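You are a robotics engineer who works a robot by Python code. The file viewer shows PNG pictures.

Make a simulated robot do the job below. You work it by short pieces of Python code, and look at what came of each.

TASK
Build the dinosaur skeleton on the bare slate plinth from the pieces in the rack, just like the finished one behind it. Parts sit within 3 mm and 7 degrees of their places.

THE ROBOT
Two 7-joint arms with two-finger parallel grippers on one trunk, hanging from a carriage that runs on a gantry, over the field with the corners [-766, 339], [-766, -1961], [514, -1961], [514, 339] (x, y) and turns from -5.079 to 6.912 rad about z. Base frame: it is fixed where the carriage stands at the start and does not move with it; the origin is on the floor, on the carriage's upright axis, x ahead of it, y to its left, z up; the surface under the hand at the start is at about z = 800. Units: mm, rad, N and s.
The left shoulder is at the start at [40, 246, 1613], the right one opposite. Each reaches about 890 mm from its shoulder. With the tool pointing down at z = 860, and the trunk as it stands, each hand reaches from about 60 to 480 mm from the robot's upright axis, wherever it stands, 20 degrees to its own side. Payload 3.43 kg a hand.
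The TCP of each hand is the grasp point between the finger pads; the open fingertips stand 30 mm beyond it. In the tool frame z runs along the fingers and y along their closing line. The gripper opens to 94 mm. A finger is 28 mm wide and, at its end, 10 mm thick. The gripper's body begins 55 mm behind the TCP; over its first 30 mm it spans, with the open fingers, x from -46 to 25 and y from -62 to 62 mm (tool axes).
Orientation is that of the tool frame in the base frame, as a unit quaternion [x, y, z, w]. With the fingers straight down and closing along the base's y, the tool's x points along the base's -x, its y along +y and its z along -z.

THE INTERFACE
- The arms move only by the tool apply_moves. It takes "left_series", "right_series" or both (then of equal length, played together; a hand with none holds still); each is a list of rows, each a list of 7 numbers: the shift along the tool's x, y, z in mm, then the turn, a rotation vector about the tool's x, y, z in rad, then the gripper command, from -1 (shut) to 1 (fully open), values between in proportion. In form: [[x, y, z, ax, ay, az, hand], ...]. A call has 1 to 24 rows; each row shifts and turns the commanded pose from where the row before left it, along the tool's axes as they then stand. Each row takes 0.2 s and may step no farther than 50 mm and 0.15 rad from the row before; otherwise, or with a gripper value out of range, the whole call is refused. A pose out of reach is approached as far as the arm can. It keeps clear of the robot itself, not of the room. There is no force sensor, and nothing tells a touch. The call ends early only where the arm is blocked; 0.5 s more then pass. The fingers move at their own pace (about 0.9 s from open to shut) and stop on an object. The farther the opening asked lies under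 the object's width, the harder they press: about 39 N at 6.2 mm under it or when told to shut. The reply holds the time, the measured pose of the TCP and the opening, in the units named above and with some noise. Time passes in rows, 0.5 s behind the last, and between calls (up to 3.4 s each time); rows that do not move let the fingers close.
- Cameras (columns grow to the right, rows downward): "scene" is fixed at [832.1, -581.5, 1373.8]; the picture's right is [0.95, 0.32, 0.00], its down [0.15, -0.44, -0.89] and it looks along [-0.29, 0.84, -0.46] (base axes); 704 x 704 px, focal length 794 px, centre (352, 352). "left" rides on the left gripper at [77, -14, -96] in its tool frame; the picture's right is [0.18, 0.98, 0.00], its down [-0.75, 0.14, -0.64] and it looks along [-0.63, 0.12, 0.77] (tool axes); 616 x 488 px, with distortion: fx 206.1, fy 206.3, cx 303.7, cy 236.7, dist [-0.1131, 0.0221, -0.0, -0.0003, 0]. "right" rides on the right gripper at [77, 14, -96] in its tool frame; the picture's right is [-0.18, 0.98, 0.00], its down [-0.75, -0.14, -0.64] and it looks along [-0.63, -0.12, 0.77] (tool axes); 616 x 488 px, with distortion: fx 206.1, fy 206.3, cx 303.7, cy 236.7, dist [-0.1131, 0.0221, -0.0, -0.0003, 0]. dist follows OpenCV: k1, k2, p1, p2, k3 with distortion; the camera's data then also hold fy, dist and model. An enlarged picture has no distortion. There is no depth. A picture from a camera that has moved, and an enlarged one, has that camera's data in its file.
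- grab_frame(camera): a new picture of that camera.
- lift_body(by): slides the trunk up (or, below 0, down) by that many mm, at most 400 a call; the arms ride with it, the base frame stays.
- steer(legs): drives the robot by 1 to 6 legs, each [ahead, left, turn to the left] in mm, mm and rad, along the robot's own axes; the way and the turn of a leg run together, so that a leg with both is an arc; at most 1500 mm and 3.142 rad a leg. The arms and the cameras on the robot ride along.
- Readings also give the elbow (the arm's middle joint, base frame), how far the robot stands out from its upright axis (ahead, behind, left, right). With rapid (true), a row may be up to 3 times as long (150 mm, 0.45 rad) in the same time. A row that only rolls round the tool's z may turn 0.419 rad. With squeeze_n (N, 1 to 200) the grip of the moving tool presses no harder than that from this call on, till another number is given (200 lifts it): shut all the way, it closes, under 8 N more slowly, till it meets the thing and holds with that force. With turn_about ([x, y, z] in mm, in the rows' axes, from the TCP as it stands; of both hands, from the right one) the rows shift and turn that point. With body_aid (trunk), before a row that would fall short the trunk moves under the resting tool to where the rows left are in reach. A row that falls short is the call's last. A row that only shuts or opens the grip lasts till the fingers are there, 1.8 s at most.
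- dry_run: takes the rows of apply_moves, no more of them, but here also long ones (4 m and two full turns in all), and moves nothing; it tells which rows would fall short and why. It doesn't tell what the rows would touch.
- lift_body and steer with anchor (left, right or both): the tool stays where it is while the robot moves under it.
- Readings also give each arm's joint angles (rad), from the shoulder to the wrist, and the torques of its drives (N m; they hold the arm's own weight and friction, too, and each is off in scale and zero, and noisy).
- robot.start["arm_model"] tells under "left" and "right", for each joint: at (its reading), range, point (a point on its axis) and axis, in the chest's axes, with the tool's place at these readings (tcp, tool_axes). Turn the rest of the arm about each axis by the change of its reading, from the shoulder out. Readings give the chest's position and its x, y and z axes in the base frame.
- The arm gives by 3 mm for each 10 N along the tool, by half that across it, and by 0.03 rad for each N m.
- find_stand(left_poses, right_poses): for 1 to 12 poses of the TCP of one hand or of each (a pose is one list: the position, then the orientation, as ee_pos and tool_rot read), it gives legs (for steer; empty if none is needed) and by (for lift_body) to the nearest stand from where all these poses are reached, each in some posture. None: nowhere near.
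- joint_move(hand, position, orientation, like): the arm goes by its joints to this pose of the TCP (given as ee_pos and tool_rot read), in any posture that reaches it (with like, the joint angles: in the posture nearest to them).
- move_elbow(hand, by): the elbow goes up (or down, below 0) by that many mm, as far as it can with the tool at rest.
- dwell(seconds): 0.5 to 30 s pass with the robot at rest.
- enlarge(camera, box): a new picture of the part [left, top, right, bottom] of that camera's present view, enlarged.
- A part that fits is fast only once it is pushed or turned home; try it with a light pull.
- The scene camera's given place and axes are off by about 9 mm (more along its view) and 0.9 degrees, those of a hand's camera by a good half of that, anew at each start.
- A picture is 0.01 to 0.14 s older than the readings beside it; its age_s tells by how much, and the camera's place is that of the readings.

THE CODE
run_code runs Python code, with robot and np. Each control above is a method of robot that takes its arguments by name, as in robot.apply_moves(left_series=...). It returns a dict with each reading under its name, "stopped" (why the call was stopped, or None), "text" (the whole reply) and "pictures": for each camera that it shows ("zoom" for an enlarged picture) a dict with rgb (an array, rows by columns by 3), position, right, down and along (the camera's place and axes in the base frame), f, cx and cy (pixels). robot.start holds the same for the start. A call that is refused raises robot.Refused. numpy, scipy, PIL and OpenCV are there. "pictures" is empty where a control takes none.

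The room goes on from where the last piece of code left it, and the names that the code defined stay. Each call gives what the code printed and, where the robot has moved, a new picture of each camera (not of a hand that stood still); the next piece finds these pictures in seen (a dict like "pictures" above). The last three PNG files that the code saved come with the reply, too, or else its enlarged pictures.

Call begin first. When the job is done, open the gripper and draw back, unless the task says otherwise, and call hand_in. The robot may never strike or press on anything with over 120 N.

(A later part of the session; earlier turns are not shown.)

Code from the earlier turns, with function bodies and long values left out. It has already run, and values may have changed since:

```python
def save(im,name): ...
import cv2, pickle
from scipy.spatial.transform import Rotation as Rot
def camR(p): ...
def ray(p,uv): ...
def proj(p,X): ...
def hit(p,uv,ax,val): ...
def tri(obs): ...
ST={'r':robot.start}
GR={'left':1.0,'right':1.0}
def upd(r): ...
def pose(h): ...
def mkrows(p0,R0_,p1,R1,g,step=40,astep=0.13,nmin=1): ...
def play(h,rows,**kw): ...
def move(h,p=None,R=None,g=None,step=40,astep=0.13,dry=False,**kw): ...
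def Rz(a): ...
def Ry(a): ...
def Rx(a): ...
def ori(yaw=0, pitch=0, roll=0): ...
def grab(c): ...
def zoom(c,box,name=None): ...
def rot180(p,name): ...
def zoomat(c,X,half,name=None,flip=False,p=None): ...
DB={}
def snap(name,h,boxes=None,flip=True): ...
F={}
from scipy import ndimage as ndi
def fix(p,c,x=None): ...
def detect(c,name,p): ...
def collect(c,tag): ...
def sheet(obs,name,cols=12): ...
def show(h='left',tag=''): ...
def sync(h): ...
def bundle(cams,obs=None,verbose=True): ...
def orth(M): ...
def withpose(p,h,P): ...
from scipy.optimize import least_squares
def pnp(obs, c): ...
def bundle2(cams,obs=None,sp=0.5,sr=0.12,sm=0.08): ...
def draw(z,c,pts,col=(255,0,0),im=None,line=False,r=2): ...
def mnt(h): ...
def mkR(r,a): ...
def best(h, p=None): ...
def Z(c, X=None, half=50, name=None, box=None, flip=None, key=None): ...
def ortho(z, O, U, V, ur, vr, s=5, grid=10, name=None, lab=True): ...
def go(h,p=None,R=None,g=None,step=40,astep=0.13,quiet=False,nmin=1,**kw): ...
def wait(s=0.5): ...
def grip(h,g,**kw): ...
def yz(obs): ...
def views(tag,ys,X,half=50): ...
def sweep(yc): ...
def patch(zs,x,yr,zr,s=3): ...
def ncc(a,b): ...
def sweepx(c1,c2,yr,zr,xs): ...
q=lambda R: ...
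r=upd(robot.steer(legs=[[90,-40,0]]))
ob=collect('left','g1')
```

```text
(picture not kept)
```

```python
a=DB['rl1'];print('poster foot',hit(a,(295,215),2,800),hit(a,(616,280),2,800))
AX=np.array([-np.sin(np.radians(9.32)),np.cos(np.radians(9.32)),0]);LAT=np.array([AX[1],-AX[0],0]);UP=np.array([0,0,1.]);YAW=9.32
CR=(F['s_rn']+F['s_rf'])/2;CF=(F['s_fn']+F['s_ff'])/2
def pl(X): X=np.array(X)-CR; return np.array([X@LAT,X@AX,X[2]+CR[2]])
def wp(l,a,z): X=CR+l*LAT+a*AX; return np.array([X[0],X[1],z])
print([ (n,pl(F[n])) for n in F])
z=Z('left',CR,50)
ortho(z,CR,LAT,AX,(-50,50),(-12,12),10,2,'a.png')
def gw(w): return w/94*2-1
go('left',[640,-60,1060],ori(0,0),g=gw(30))
go('left',[724.1,-124.6,985],ori(0,0));wait()
z=Z('left',[724,-124.6,915],50,'b.png')
P,R=z['tcp']
save(draw(z,None,[[724.1+sx*23,-124.6+sy*3,926.4] for sx,sy in((-1,-1),(1,-1),(1,1),(-1,1))],line=True),'b.png')
```

```text
poster foot [ 795.41 -154.73  800.  ] [ 796.08 -281.73  800.  ]
[('s_rn', array([-35.45,   0.  , 821.53])), ('s_rf', array([ 35.45,  -0.  , 821.56])), ('s_fn', array([-26.99, 109.2 , 821.7 ])), ('s_ff', array([ 27.02, 109.2 , 821.75])), ('p_r', array([   0.1 , -131.17,  882.98])), ('p_f', array([  0.09, 174.64, 903.17]))]
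left at [ 640.83  -58.89 1061.75] err [0.83 1.11 1.75] rot [ 0.03  0.09 -0.03] w 30.1
!! t: 119.3
left_ee_pos: [695.4, -104.3, 1008.0]
left_tool_rot: [0.0, 1.0, 0.0, -0.001]
left_width: 30.1
left_joint angles: [0.169, -0.148, -0.833, 1.393, 0.532, -1.625, 0.316]
left_joint torques: [12.68, -12.54, -0.84, 7.3, 0.1, 0.01, 0.01]
left_elbow: [432.0, 129.0, 1216.7]
left hand out of reach, approached as far as the arm can: row 3 (row 3: the arm would meet the robot's body; short by 10.0 mm 
left at [ 695.43 -104.07 1007.94] err [-28.67  20.53  22.94] rot [-0.06  0.07  0.05] w 30.1
at 120 s; pictures: scene, left, a.png, b.png
```

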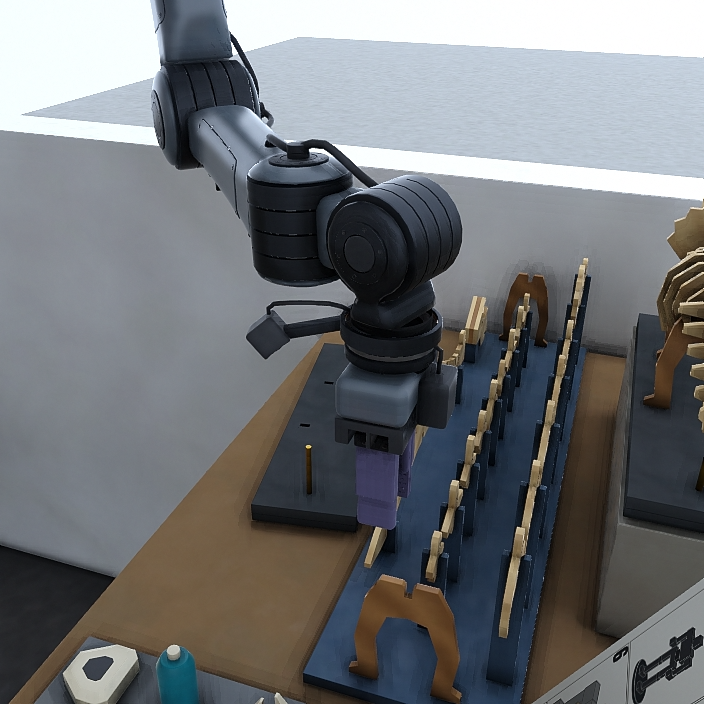

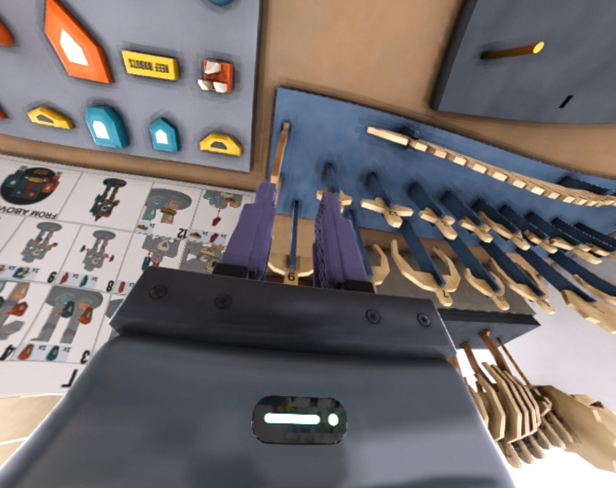

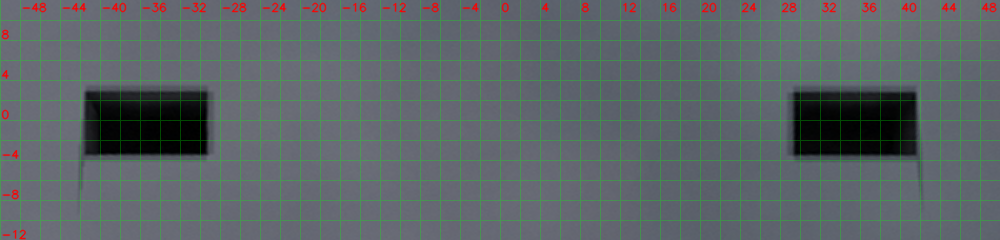

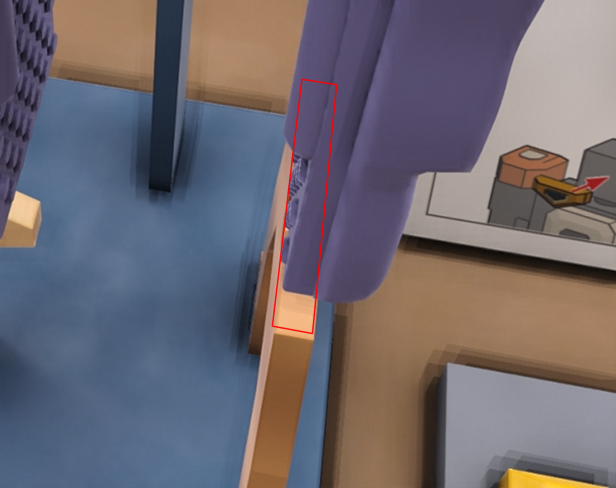

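```python
go('left',[680,-40,1030],ori(0,0))
r=upd(robot.steer(legs=[[0,-100,0]]));print(r['robot x, y, heading'],r['chest position'])
def settle(h,p,R,tol=0.8,n=3,**kw):
    for i in range(n):
        P,Q=best(h)
        e=np.linalg.norm(P-np.array(p)); a=np.degrees(np.linalg.norm(Rot.from_matrix(Q@R.T).as_rotvec()))
        if e<tol and a<0.35 and i>0: break
        go(h,p,R,quiet=True,**kw); wait(0.5)
    P,Q=best(h); print('settled',P,'err',P-np.array(p),'rot',np.degrees(Rot.from_matrix(Q@R.T).as_rotvec()),'n',i)
settle('left',[724.1,-124.6,975],ori(0,0))
z=Z('left',[724,-124.6,915],50)
save(draw(z,None,[[724.1+sx*23,-124.6+sy*3,926.4] for sx,sy in((-1,-1),(1,-1),(1,1),(-1,1))],line=True),'b.png')
```

```text
left at [ 680.94  -40.52 1031.86] err [ 0.94 -0.52  1.86] rot [-0.18 -0.05  0.04] w 30.1
[315.9, -141.3, -0.007] [313.4, -141.2, 1535.4]
settled [ 723.79 -124.19  975.1 ] err [-0.31  0.41  0.1 ] rot [-0.04  0.07 -0.  ] n 1
at 123 s; pictures: scene, right, left, b.png
```

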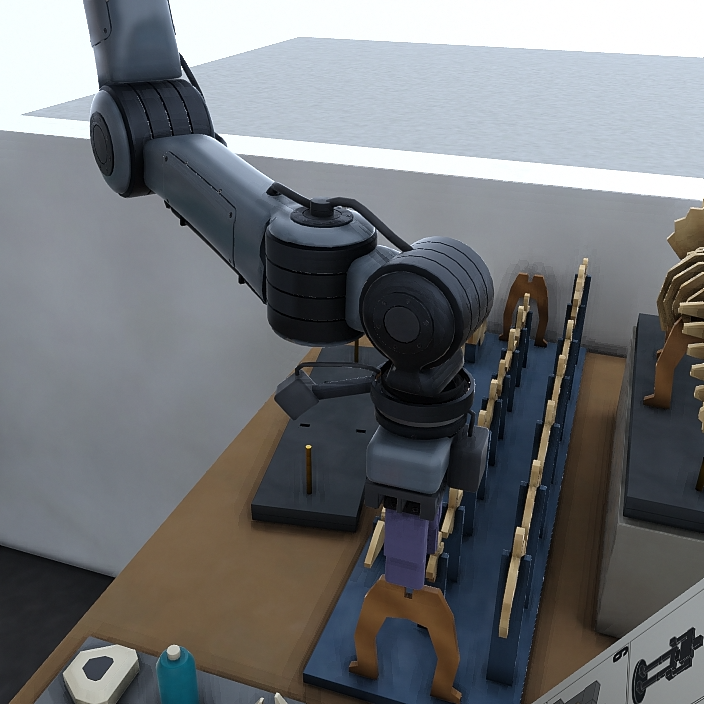

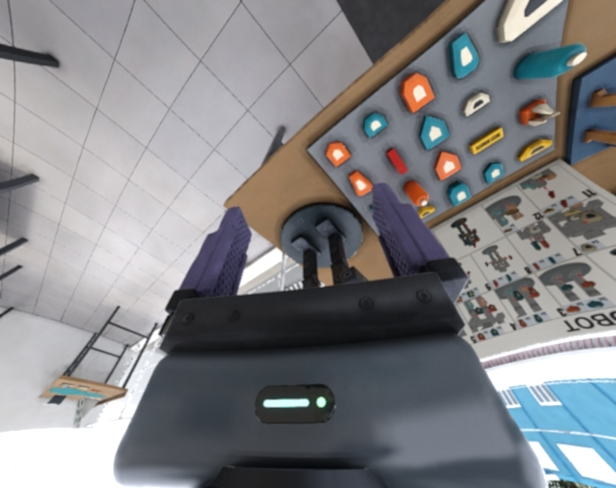

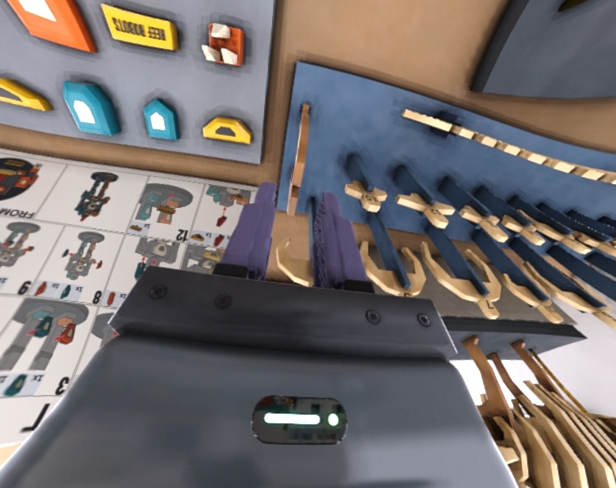

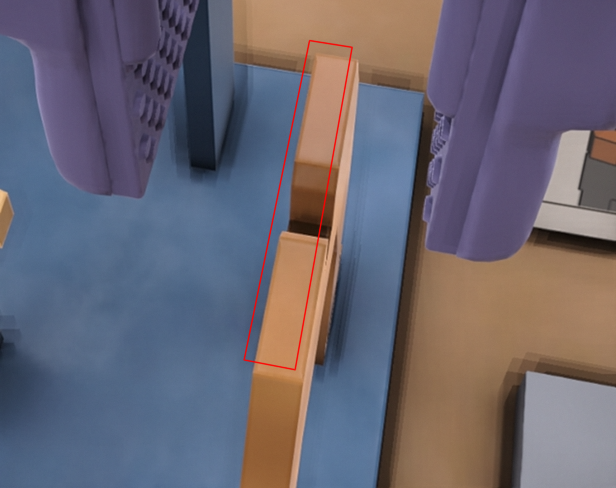

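```python
def rel(h,d,rv=None,step=20,g=None,nmin=1,**kw):
    # shift by d (base axes), turn by rv (base axes, deg)
    P,R=best(h)
    if g is not None: GR[h]=g
    R1=R if rv is None else Rot.from_rotvec(np.radians(rv)).as_matrix()@R
    r=play(h,mkrows(P,R,P+np.array(d,float),R1,GR[h],step,0.1,nmin),**kw)
    if r.get('stopped') or 'short' in r['text']: print('!!',r['text'][:500])
    return r
def intool(z,X): P,R=z['tcp']; return (np.array(X)-P)@R
m=(hit(z,(254,365),2,926.4)+hit(z,(303,372),2,926.4))/2; print(m,z['tcp'][0])
rel('left',[0,m[1]-z['tcp'][0][1],922-z['tcp'][0][2]]);wait()
z=Z('left',[705,-124.6,915],60,'a.png');print(z['tcp'][0])
zs=Z('scene',[724,-127,890],70,'b.png')
```

```text
[ 700.83 -125.75  926.4 ] [ 723.79 -124.19  975.1 ]
[ 724.8  -125.14  920.7 ]
at 126 s; pictures: scene, left, a.png, b.png
```

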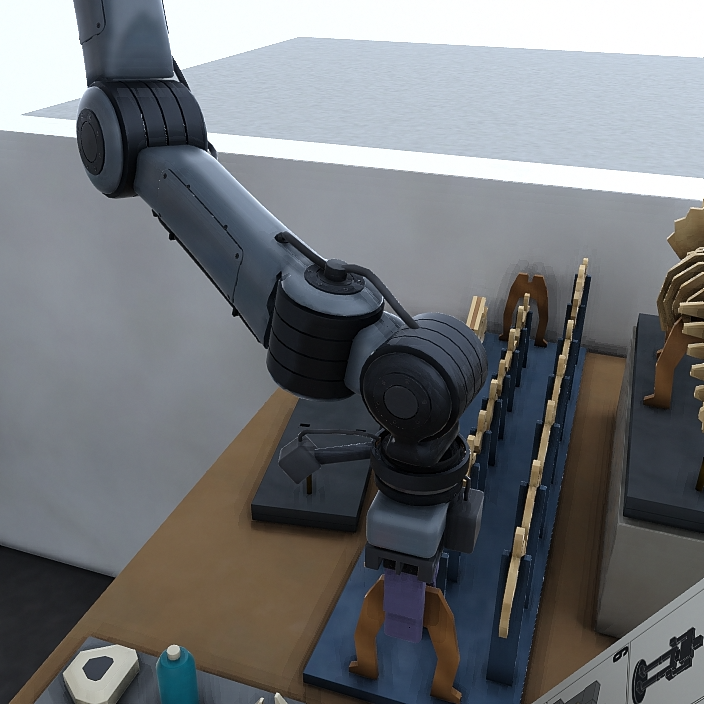

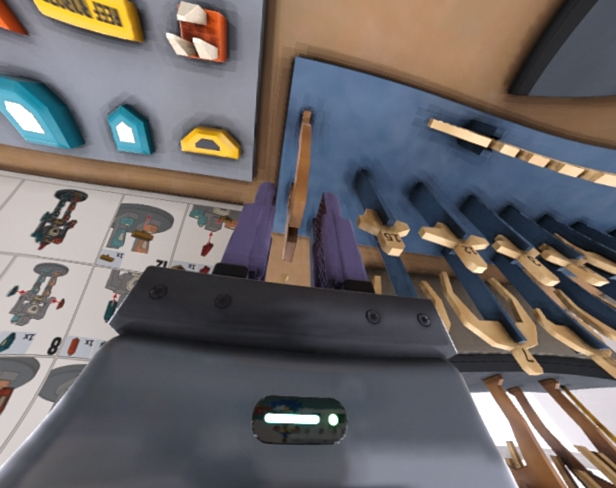

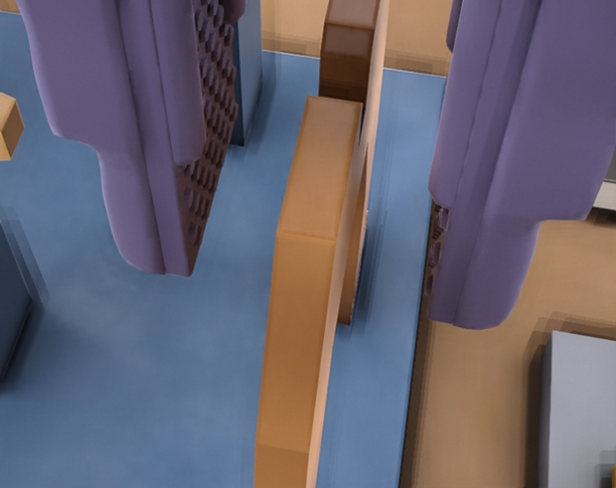

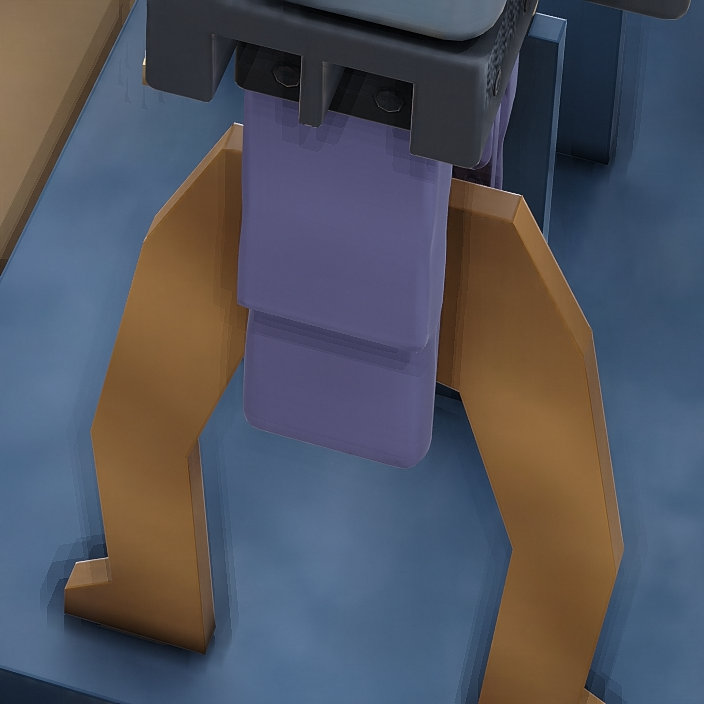

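```python
m=(hit(z,(277,232),2,926.4)+hit(z,(335,238),2,926.4))/2; print(m,intool(z,m))
print(grip('left',-1,squeeze_n=40));wait()
t0=np.array(ST['r']['left_joint torques'])
rel('left',[0,0,6],step=2);wait()
print(best('left')[0],ST['r']['left_width'],np.array(ST['r']['left_joint torques'])-t0)
zs=Z('scene',[724,-127,850],70,'a.png')
rel('left',[0,0,20],step=5);wait()
print(best('left')[0],ST['r']['left_width'],np.array(ST['r']['left_joint torques'])-t0)
zs=Z('scene',[724,-127,870],80,'b.png')
```

```text
[ 698.91 -126.68  926.4 ] [25.9  -1.52 -5.71]
9.3
[ 725.02 -124.77  926.29] 9.3 [-0.23 -0.08  0.23  0.03 -0.07 -0.06 -0.03]
[ 724.12 -123.68  947.32] 9.3 [ 0.13  0.19  0.32  0.38 -0.03  0.05 -0.03]
at 130 s; pictures: scene, left, a.png, b.png
```

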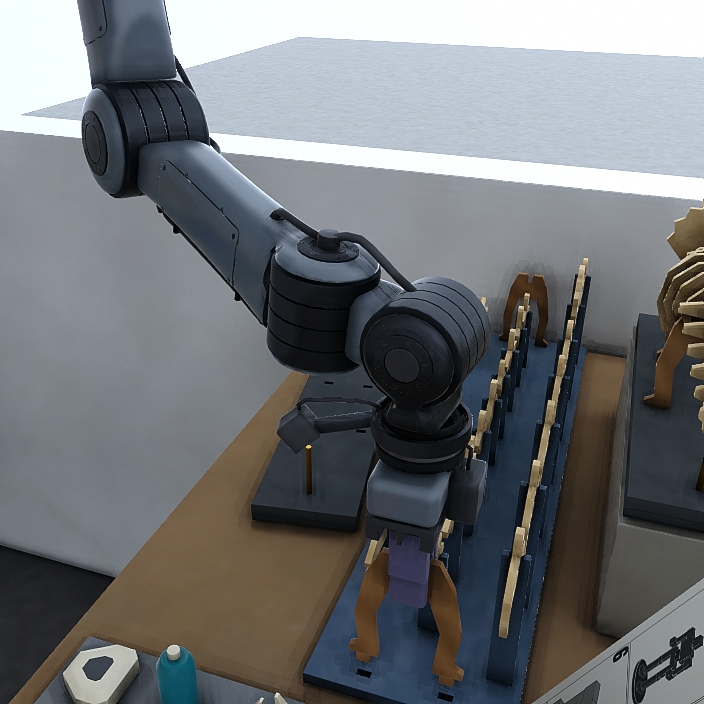

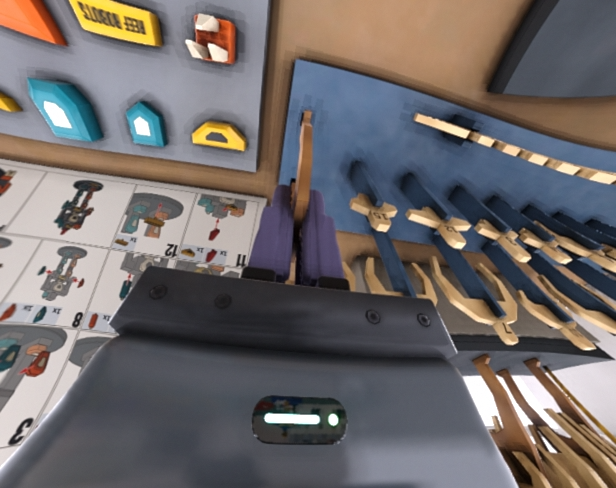

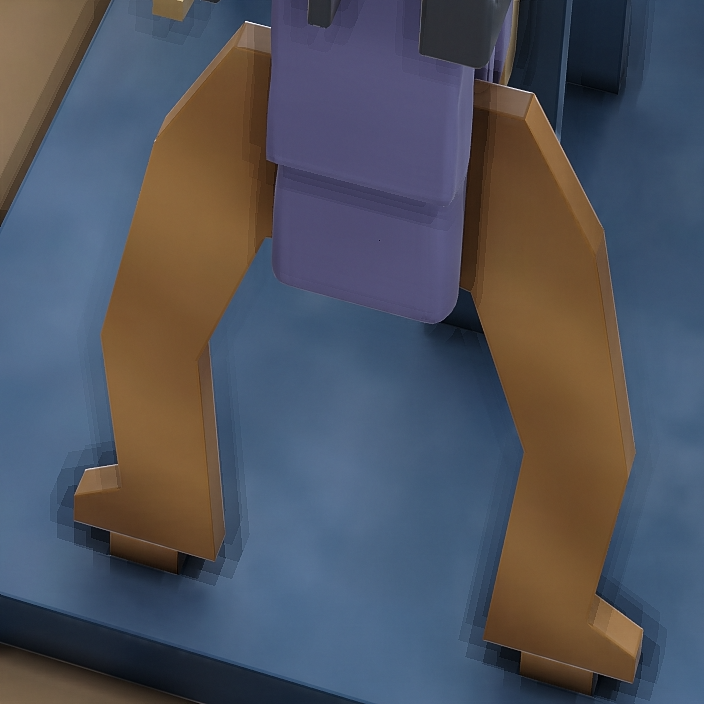

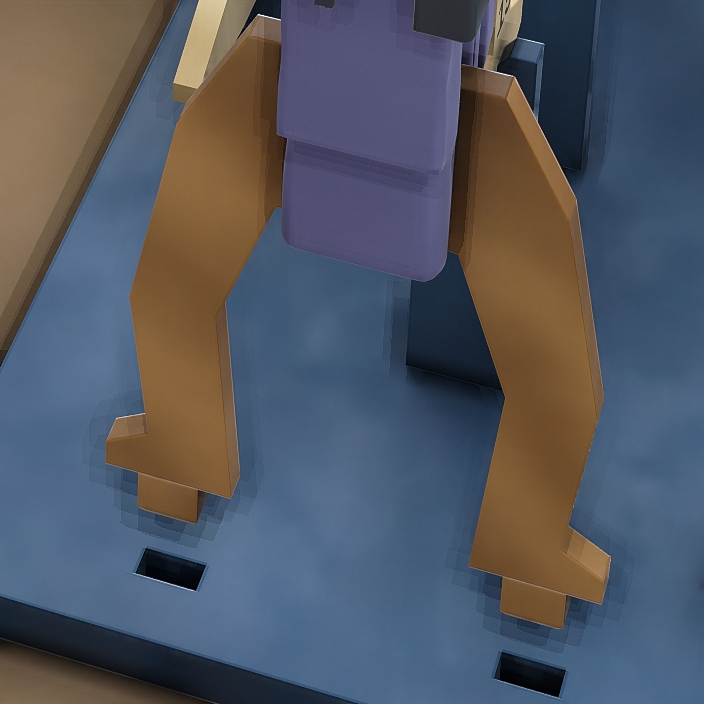

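```python
z=Z('left',box=[250,150,350,260],name='a.png')
z2=Z('left',box=[255,85,355,165],name='b.png')
P,R=z['tcp'];print(P)
ortho(zs,[0,P[1]-3,0],[1,0,0],[0,0,1],(670,780),(820,870),9,5,'c.png')
```

```text
[ 724.12 -123.68  947.32]
at 130 s; pictures: a.png, b.png, c.png
```

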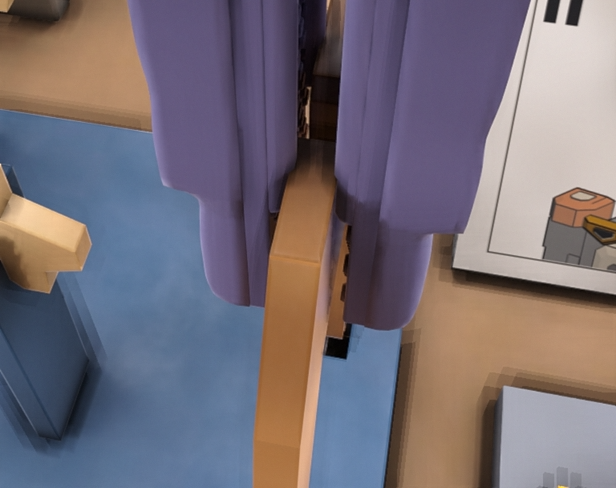

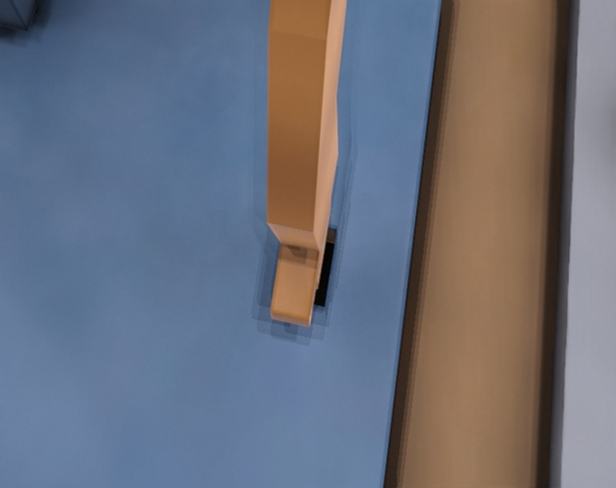

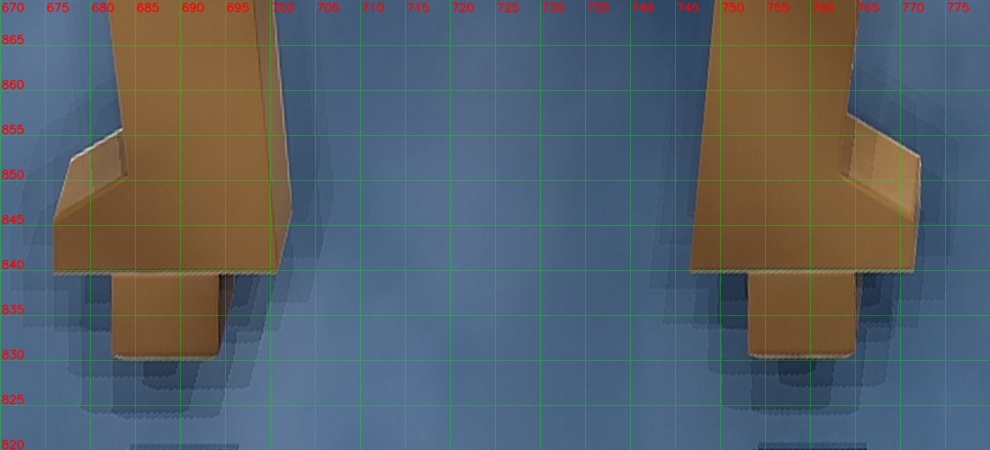

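```python
go('left',[724,-124,1075],ori(0,0))
go('left',wp(0,-60,1075),ori(YAW,0))
go('left',wp(0,0,1000),ori(YAW,0))
settle('left',wp(0.4,0,821.55+117.1+10),ori(YAW,0))
zs=Z('scene',wp(0,0,828),58,'a.png')
z=Z('left',wp(-35,0,825),50,'b.png')
```

```text
left at [ 723.91 -127.27 1074.84] err [-0.09 -3.27 -0.16] rot [-0.08 -0.   -0.01] w 9.3
left at [ 546.47  148.74 1073.67] err [ 0.7   1.42 -1.33] rot [ 0.17  0.1  -0.1 ] w 9.3
left at [536.94 207.98 999.82] err [ 0.88  1.46 -0.18] rot [ 0.15  0.18 -0.24] w 9.3
!! t: 135.8
left_ee_pos: [537.9, 206.4, 983.5]
left_tool_rot: [-0.084, 0.996, -0.001, 0.003]
left_width: 9.3
left_joint angles: [-0.45, -0.209, 0.291, 2.012, 0.773, -1.497, -0.955]
left_joint torques: [0.48, 1.05, -1.07, 7.28, 0.12, 0.01, -0.02]
left_elbow: [241.5, 42.4, 1225.4]
left hand out of reach, approached as far as the arm can: row 1 (row 1: the arm would meet the robot's body; short by 9.0 m
!! t: 136.5
left_ee_pos: [537.5, 206.7, 983.5]
left_tool_rot: [-0.084, 0.996, -0.001, 0.003]
left_width: 9.3
left_joint angles: [-0.45, -0.209, 0.291, 2.012, 0.773, -1.497, -0.955]
left_joint torques: [1.18, 0.51, -0.92, 7.41, -0.01, 0.07, 0.0]
left_elbow: [235.1, 42.4, 1222.6]
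left hand out of reach, approached as far as the arm can: row 1 (row 1: the arm would meet the robot's body; short by 32.0 m
!! t: 137.3
left_ee_pos: [537.5, 206.7, 983.5]
left_tool_rot: [-0.084, 0.996, -0.001, 0.003]
left_width: 9.3
left_joint angles: [-0.45, -0.209, 0.291, 2.012, 0.773, -1.497, -0.955]
left_joint torques: [1.38, 0.52, -0.78, 7.49, -0.06, 0.05, -0.04]
left_elbow: [235.1, 42.4, 1222.6]
left hand out of reach, approached as far as the arm can: row 1 (row 1: the arm would meet the robot's body; short by 35.0
settled [537.39 206.89 982.61] err [ 0.94  0.3  33.96] rot [-0.14 -0.23  0.16] n 2
at 138 s; pictures: scene, left, a.png, b.png
```

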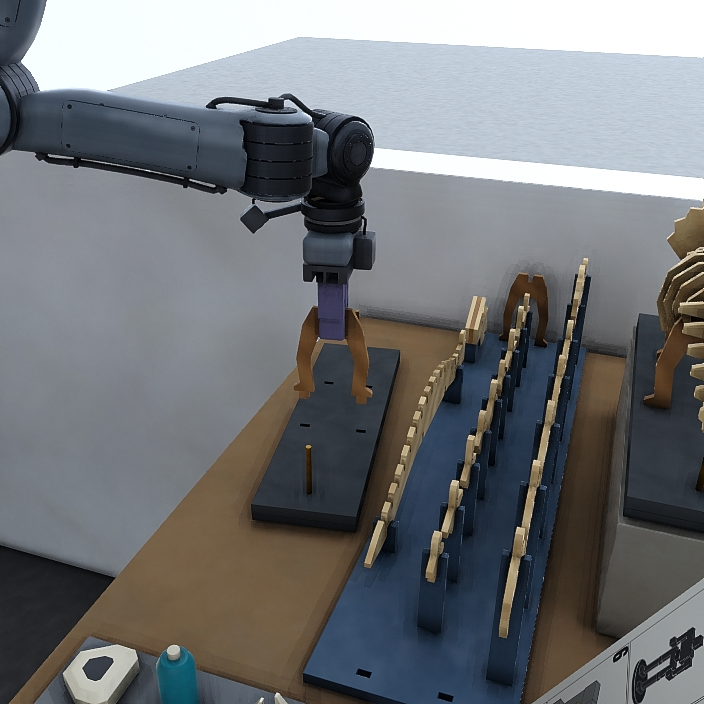

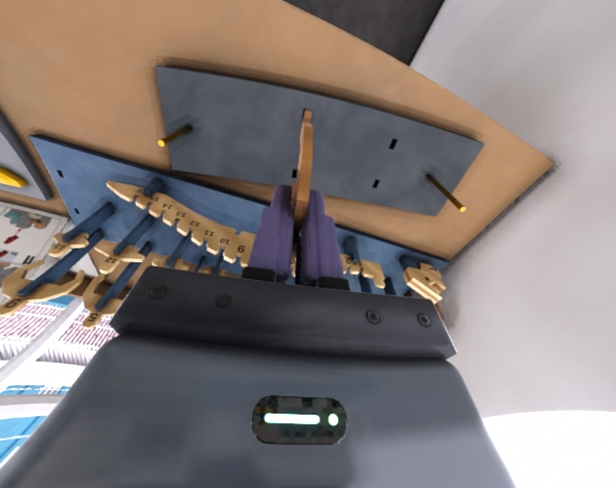

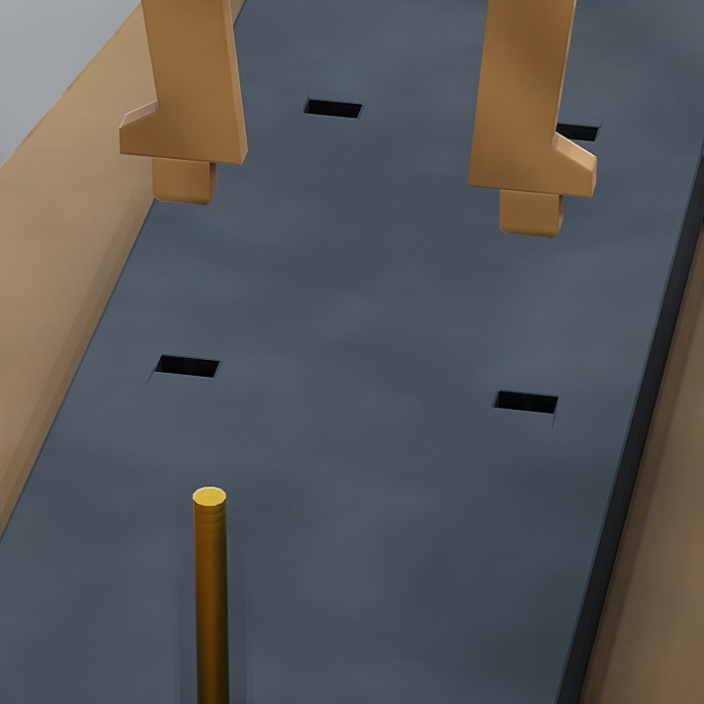

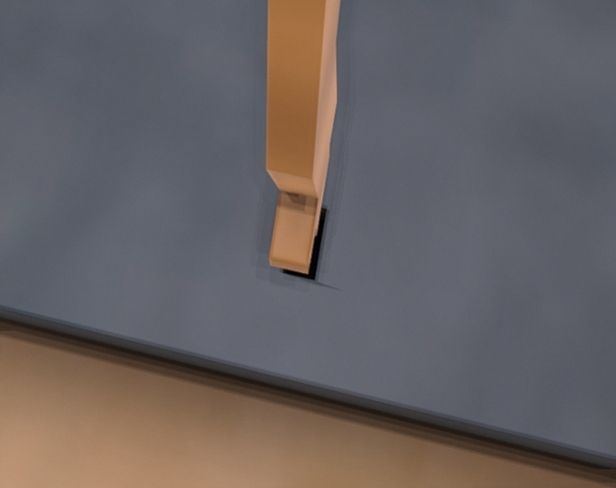

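```python
rel('left',[0,0,50])
def base_to(x,y,hd=0):
    c=np.array(ST['r']['chest position']);A=np.array(ST['r']['chest axes']);h=np.arctan2(A[0][1],A[0][0])
    d=Rz(-np.degrees(h))@np.array([x-c[0],y-c[1],0]);t=np.radians(hd)-h
    r=upd(robot.steer(legs=[[float(d[0]),float(d[1]),float(t) if abs(t)>0.02 else 0.]]));print('base',r['chest position'],r['robot x, y, heading']);return r
base_to(270,-50)
r=upd(robot.move_elbow(hand='left',by=40));print(r['left_elbow'],r['left_joint angles'])
go('left',wp(0,0,1000),ori(YAW,0))
settle('left',wp(0.4,0,821.55+117.1+10),ori(YAW,0));print(ST['r']['left_elbow'])
zs=Z('scene',wp(0,0,828),58,'a.png')
z=Z('left',wp(-35,0,825),50,'b.png')
```

```text
base [270.4, -55.1, 1534.5] [268.4, -52.7, -0.003]
[163.8, 198.8, 1224.1] [-0.538, -0.002, 0.141, 2.173, 0.845, -1.669, -0.794]
left at [ 534.33  206.12 1000.86] err [-1.73 -0.4   0.86] rot [ 0.04 -0.07 -0.34] w 9.2
settled [536.66 207.21 949.08] err [0.21 0.61 0.43] rot [-0.15  0.13  0.27] n 2
[203.6, 155.5, 1213.0]
at 145 s; pictures: scene, right, left, a.png, b.png
```

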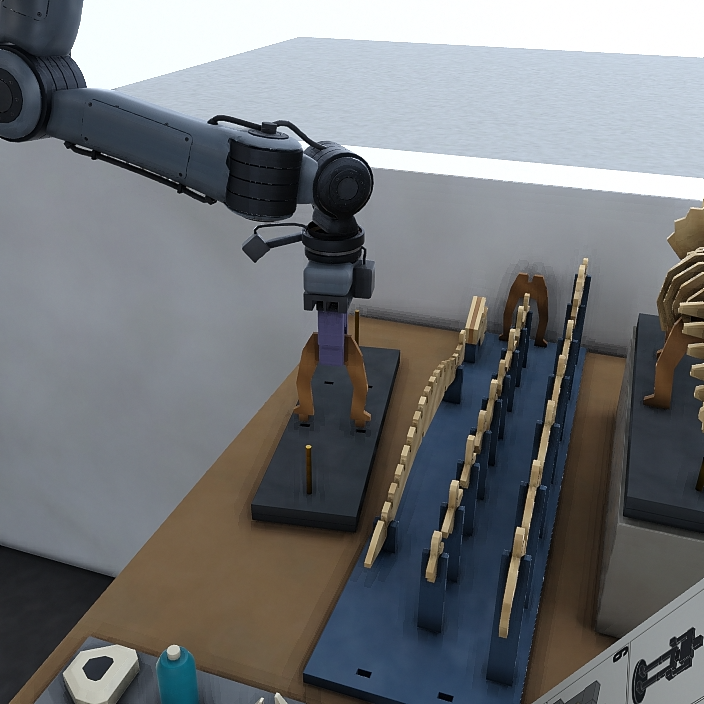

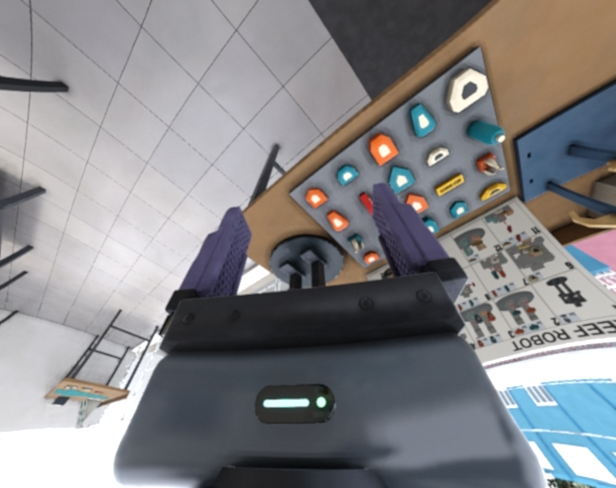

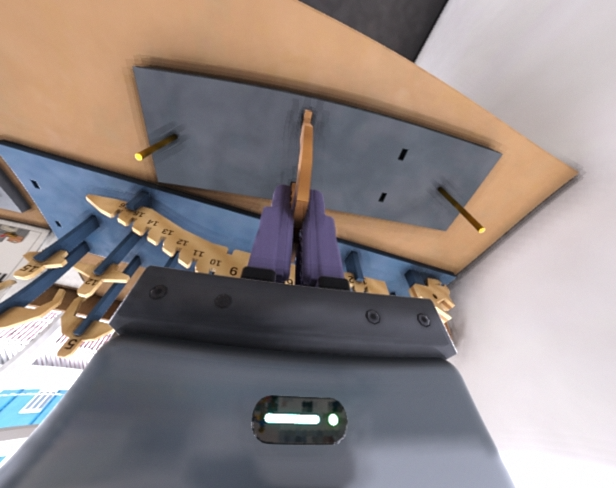

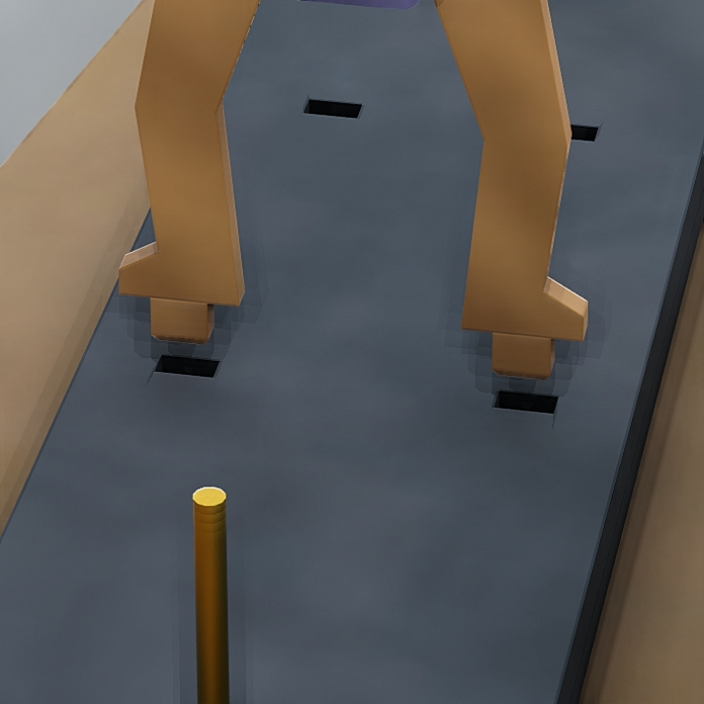

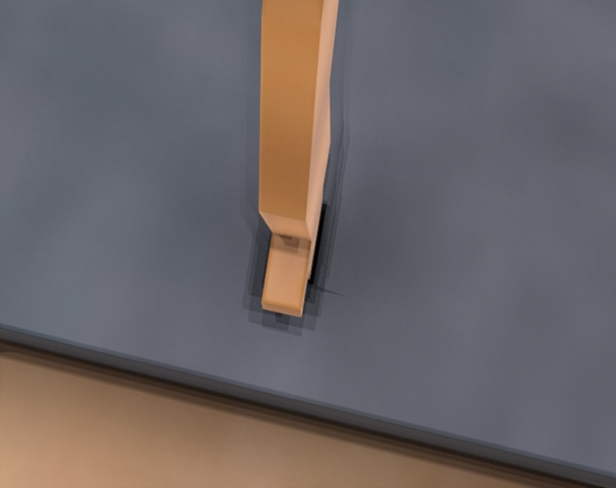

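```python
def locate(h='left',names=('s_rn','s_rf','s_fn','s_ff','p_r','p_f'),verbose=False):
    # true tool pose from the plinth marks
    p=grab(h);B=best(h,p);obs=[o for o in (detect(h,n,p) for n in names) if o]
    def res(x):
        T=(B[0]+x[:3],Rot.from_rotvec(x[3:]).as_matrix()@B[1]);out=[]
        for o in obs:
            q=fix(withpose(o['p'],h,T),h);out+=list((proj(q,F[o['name']])[0]-o['uv'])/0.3)
        return np.array(out+list(x[:3]/0.6)+list(x[3:]/np.radians(0.12)))
    s=least_squares(res,np.zeros(6),x_scale=[1,1,1,.005,.005,.005],loss='soft_l1');x=s.x
    if verbose: print('locate',[o['name'] for o in obs],x[:3],np.degrees(x[3:]),'res',np.abs(s.fun[:-6]).max()*.3)
    return B[0]+x[:3],Rot.from_rotvec(x[3:]).as_matrix()@B[1]
def retool(z,T):
    # same picture, tool pose T in place of z['tcp']
    P0,R0_=z['tcp'];D=T[1]@R0_.T;q=dict(z);q['position']=T[0]+D@(z['position']-P0)
    for k in('right','down','along'):q[k]=D@z[k]
    q['tcp']=T;return q
def edge_obs(z,segs,rng=6,ds=1.5,minlen=0):
    if '_g' not in z: z['_g']=[ndi.gaussian_filter(z['rgb'][...,k].astype(float),0.8) for k in range(3)]
    H,W=z['rgb'].shape[:2];out=[]
    t=np.arange(-rng,rng+.01,0.25)
    for i,(A,B) in enumerate(segs):
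        L=np.linalg.norm(B-A);n=max(2,int(L/ds));fr=np.linspace(0.12,0.88,n)
        uv=proj(z,A+fr[:,None]*(B-A));d=proj(z,[A,B]);d=d[1]-d[0]
        if np.linalg.norm(d)<6: continue
        d/=np.linalg.norm(d);nr=np.array([-d[1],d[0]])
        for f,u in zip(fr,uv):
            if not(rng+2<u[0]<W-rng-2 and rng+2<u[1]<H-rng-2): continue
            pts=u+t[:,None]*nr
            pr=np.stack([np.mean([ndi.map_coordinates(g,(pts+k*d).T[::-1],order=1) for k in(-1,0,1)],0) for g in z['_g']],1)
            gm=np.linalg.norm(np.gradient(pr,axis=0),axis=1)*4
            j=int(np.argmax(gm*np.exp(-(t/(rng*1.2))**2)))
            if gm[j]<4 or j<2 or j>len(t)-3: continue
            lo=max(0,j-5);hi=min(len(t),j+6);w=np.clip(gm[lo:hi]-0.5*gm[j],0,None)
            out.append((i,f,u+nr*(w@t[lo:hi])/w.sum(),nr))
    return out
def fitpose(views,T0,rngs=(8,4,2.5),prior=(3,2),free=None,verbose=True):
    # views: list of (picture, segments in the piece frame); T0=(origin,R)
    x=np.zeros(6);T=lambda x:(T0[0]+x[:3],Rot.from_rotvec(x[3:]).as_matrix()@T0[1])
    pw=np.array([1/prior[0]]*3+[1/np.radians(prior[1])]*3) if len(prior)==2 else 1/np.array([*prior[:3],*np.radians(prior[3:])])
    for rng in rngs:
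        O,R=T(x);data=[]
        for z,segs in views:
            e=edge_obs(z,[(O+R@A,O+R@B) for A,B in segs],rng)
            if e: data.append((z,np.array([segs[i][0]+f*(segs[i][1]-segs[i][0]) for i,f,_,_ in e]),np.array([q[2] for q in e]),np.array([q[3] for q in e])))
        def res(x):
            O,R=T(x);return np.concatenate([((proj(z,O+X@R.T)-uv)*nr).sum(1)/0.7 for z,X,uv,nr in data]+[x*pw*3])
        s=least_squares(res,x,loss='cauchy',x_scale=[1,1,1,.01,.01,.01]);x=s.x
    if verbose: print('fit n',[len(d[1]) for d in data],'med px',round(float(np.median(np.abs(s.fun[:-6]))*.7),2))
    return T(x)
def segs_of(poly,a,closed=False):
    P=[np.array([l,a,h],float) for l,h in poly];return [(P[i],P[(i+1)%len(P)]) for i in range(len(P)-(0 if closed else 1))]
def mirror(poly): return [(-l,h) for l,h in poly]
def overlay(z,segs,T,im=None,col=(255,0,0)):
    im=z['rgb'].copy() if im is None else im
    for A,B in segs:
        uv=proj(z,[T[0]+T[1]@A,T[0]+T[1]@B]);cv2.line(im,*[tuple(np.round(u*16).astype(int)) for u in uv],col,1,cv2.LINE_AA,4)
    return im
RPL=np.stack([LAT,AX,UP],1)
def report(T,tag=''):
    e=np.degrees(Rot.from_matrix(RPL.T@T[1]).as_rotvec());print(tag,'l,a,z',pl(T[0]),'rot(l,a,z) deg',e);return pl(T[0]),e
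RLo=[(41.3,-9),(41.3,0),(48,0),(48,5.5),(40.3,11),(43.5,44.5),(35.3,89),(23,113)]
RLi=[(29.5,-9),(29.5,0),(23,0),(27,44.5),(16.7,75)]
RLb=[(30,-9.7),(40.8,-9.7)]
RL_s=sum([segs_of(p,-3)+segs_of(mirror(p),-3) for p in (RLo[:-1],RLi,RLb)],[])
RL_h=segs_of(mirror(RLo[3:]),-3)+segs_of(mirror(RLo[3:]),3)+[(np.array([-48.,-3,0]),np.array([-48.,3,0]))]+segs_of(RLi[2:4],-3)
TT=locate(names=('s_fn','s_ff','p_r','p_f'),verbose=True)
zh=retool(Z('left',box=[255,95,355,215]),TT);zh2=retool(z,TT)
zs=Z('scene',wp(0,0,860),62)
T=fitpose([(zs,RL_s),(zh,RL_h),(zh2,RL_h)],(wp(-0.8,0,841.3),RPL))
report(T);print('tool',pl(TT[0]))
save(overlay(zs,RL_s,T),'a.png');save(overlay(zh,RL_h,T),'b.png')
```

```text
locate ['s_fn', 'p_r', 'p_f'] [ 0.24  0.23 -0.24] [ 0.1  -0.   -0.02] res 0.05811101270154495
fit n [273, 176, 119] med px 0.31
 l,a,z [ -0.75   0.58 839.63] rot(l,a,z) deg [-0.15  0.14  0.45]
tool [  0.98   0.75 948.85]
at 145 s; pictures: a.png, b.png
```

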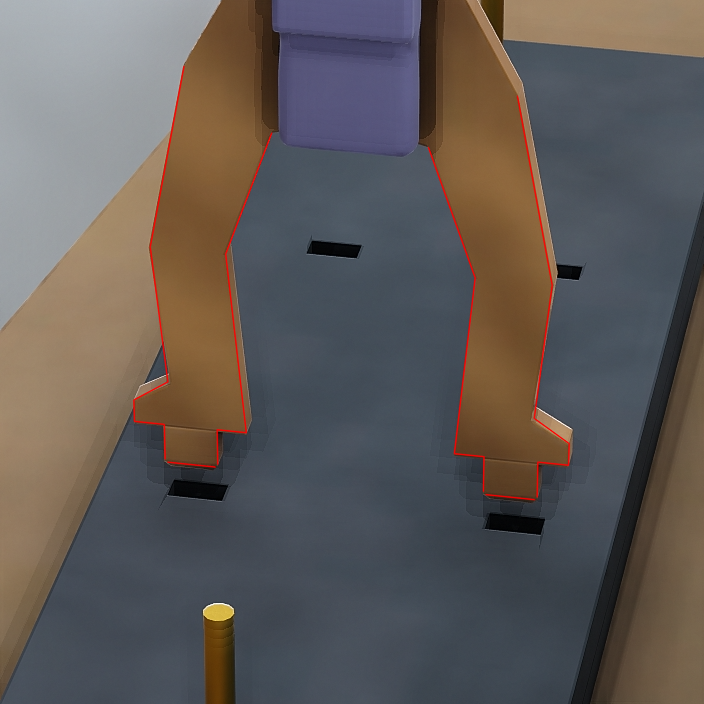

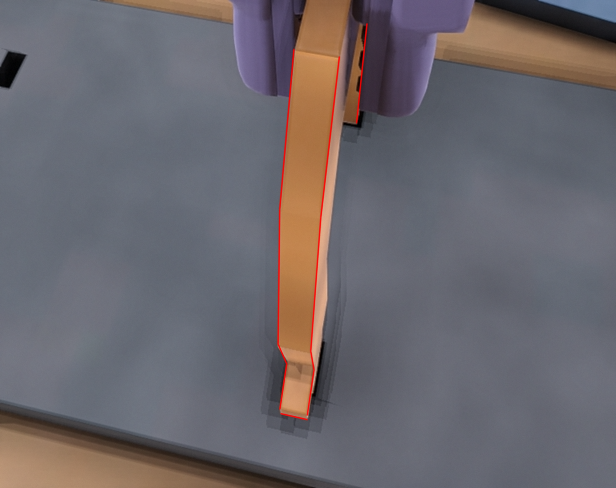

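```python
def inhand(T,TT): return TT[1].T@(T[0]-TT[0]),TT[1].T@T[1]
def outhand(H,TT): return TT[0]+TT[1]@H[0],TT[1]@H[1]
HOLD=inhand(T,TT)
def measRL(save_=False):
    global HOLD,TT,T,zs,zh
    TT=locate(names=('s_fn','s_ff','p_r','p_f'))
    zh=retool(Z('left',box=[255,95,355,215]),TT);zs=Z('scene',wp(0,0,855),62)
    T=fitpose([(zs,RL_s),(zh,RL_h)],outhand(HOLD,TT),verbose=False);HOLD=inhand(T,TT)
    if save_: save(overlay(zs,RL_s,T),'a.png');save(overlay(zh,RL_h,T),'b.png')
    return report(T)
def shift_to(h,T,TT,Tg,gain=1,rot=True,step=10,**kw):
    D=Tg[1]@T[1].T if rot else np.eye(3)
    Pn=Tg[0]+D@(TT[0]-T[0])
    rows=mkrows(TT[0],TT[1],TT[0]+gain*(Pn-TT[0]),D@TT[1],GR[h],step,0.05)
    r=play(h,rows,**kw)
    if r.get('stopped') or 'short' in r['text']: print('!!',r['text'][:500])
    wait(0.5);return r
for i in range(5):
    shift_to('left',T,TT,(wp(0,0,833),RPL),rot=(i<2))
    p,e=measRL(True)
```

```text
l,a,z [  0.31  -0.29 831.85] rot(l,a,z) deg [ 0.19 -0.06 -0.07]
 l,a,z [  0.06   0.76 832.78] rot(l,a,z) deg [ 0.16 -0.08 -0.09]
 l,a,z [  0.14   0.8  832.78] rot(l,a,z) deg [ 0.15 -0.09 -0.09]
 l,a,z [  0.24  -0.28 834.06] rot(l,a,z) deg [ 0.27 -0.06 -0.09]
 l,a,z [  0.27  -0.33 832.69] rot(l,a,z) deg [ 0.2  -0.08 -0.09]
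at 149 s; pictures: scene, left, a.png, b.png
```

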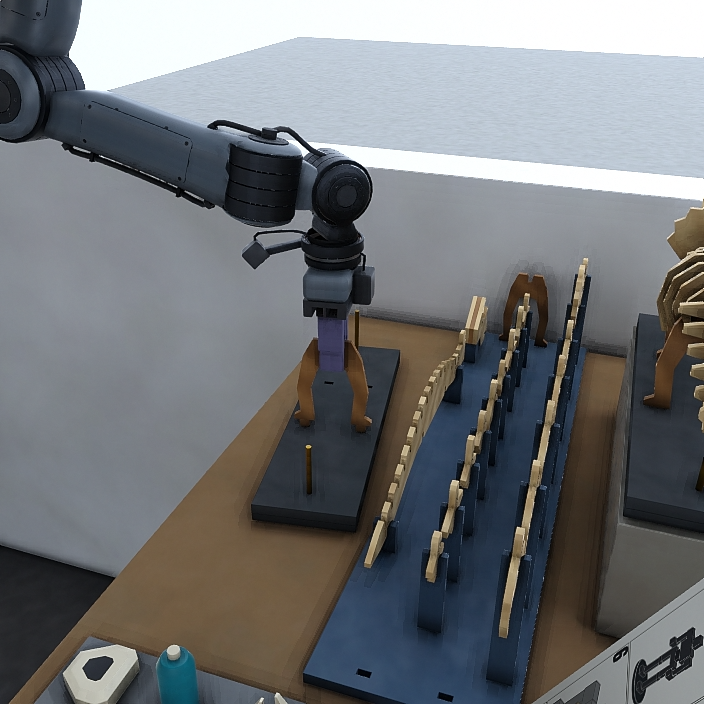

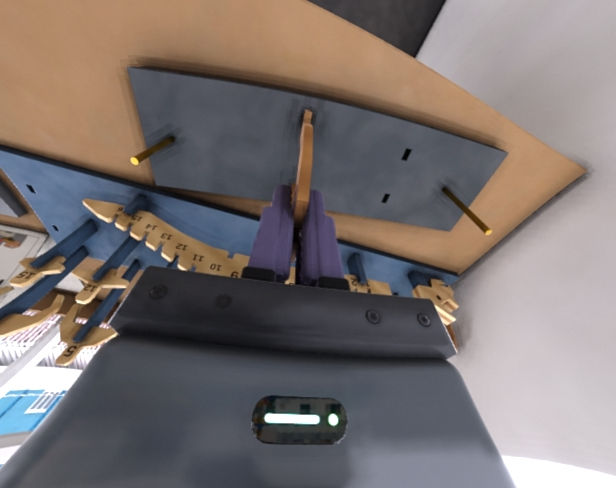

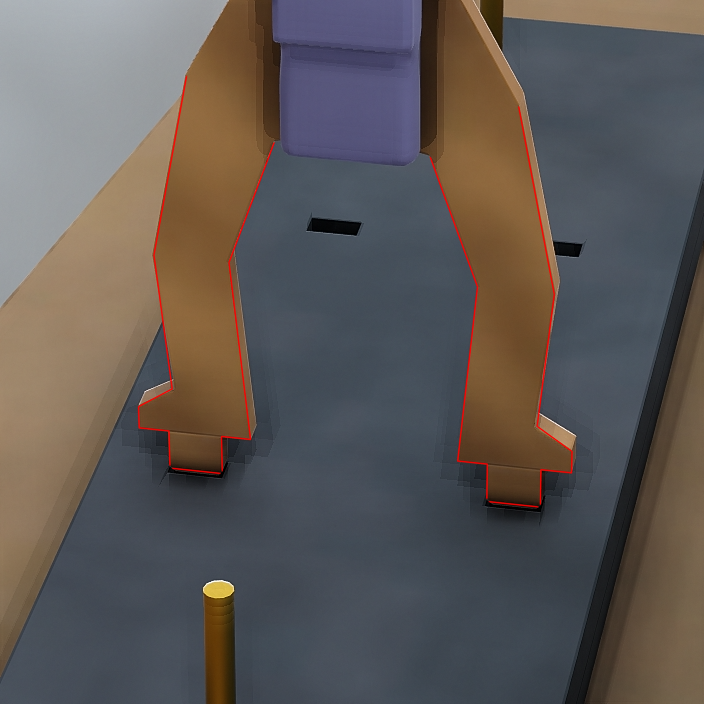

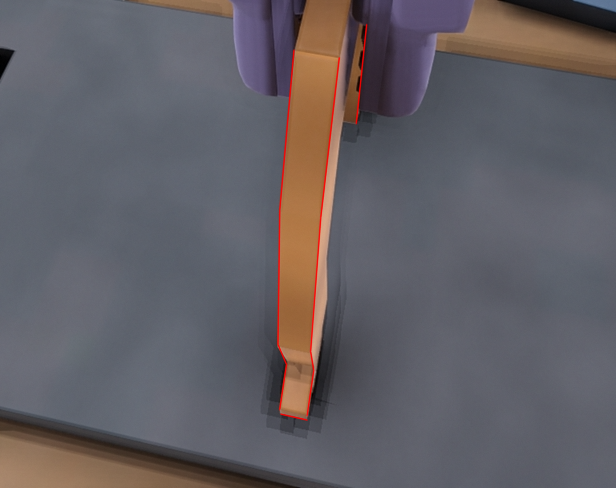

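```python
def tq(n=3):
    return np.mean([wait(0.5)['left_joint torques'] for i in range(n)],0)
t0=tq()
shift_to('left',T,TT,(wp(0,0,829.2),RPL),rot=False,step=1.2)
p,e=measRL(True);print(tq()-t0)
```

```text
l,a,z [ -0.18   0.05 829.21] rot(l,a,z) deg [ 0.1  -0.14  0.02]
[-0.22 -0.41  0.19  0.1   0.01 -0.04 -0.02]
at 154 s; pictures: scene, left, a.png, b.png
```

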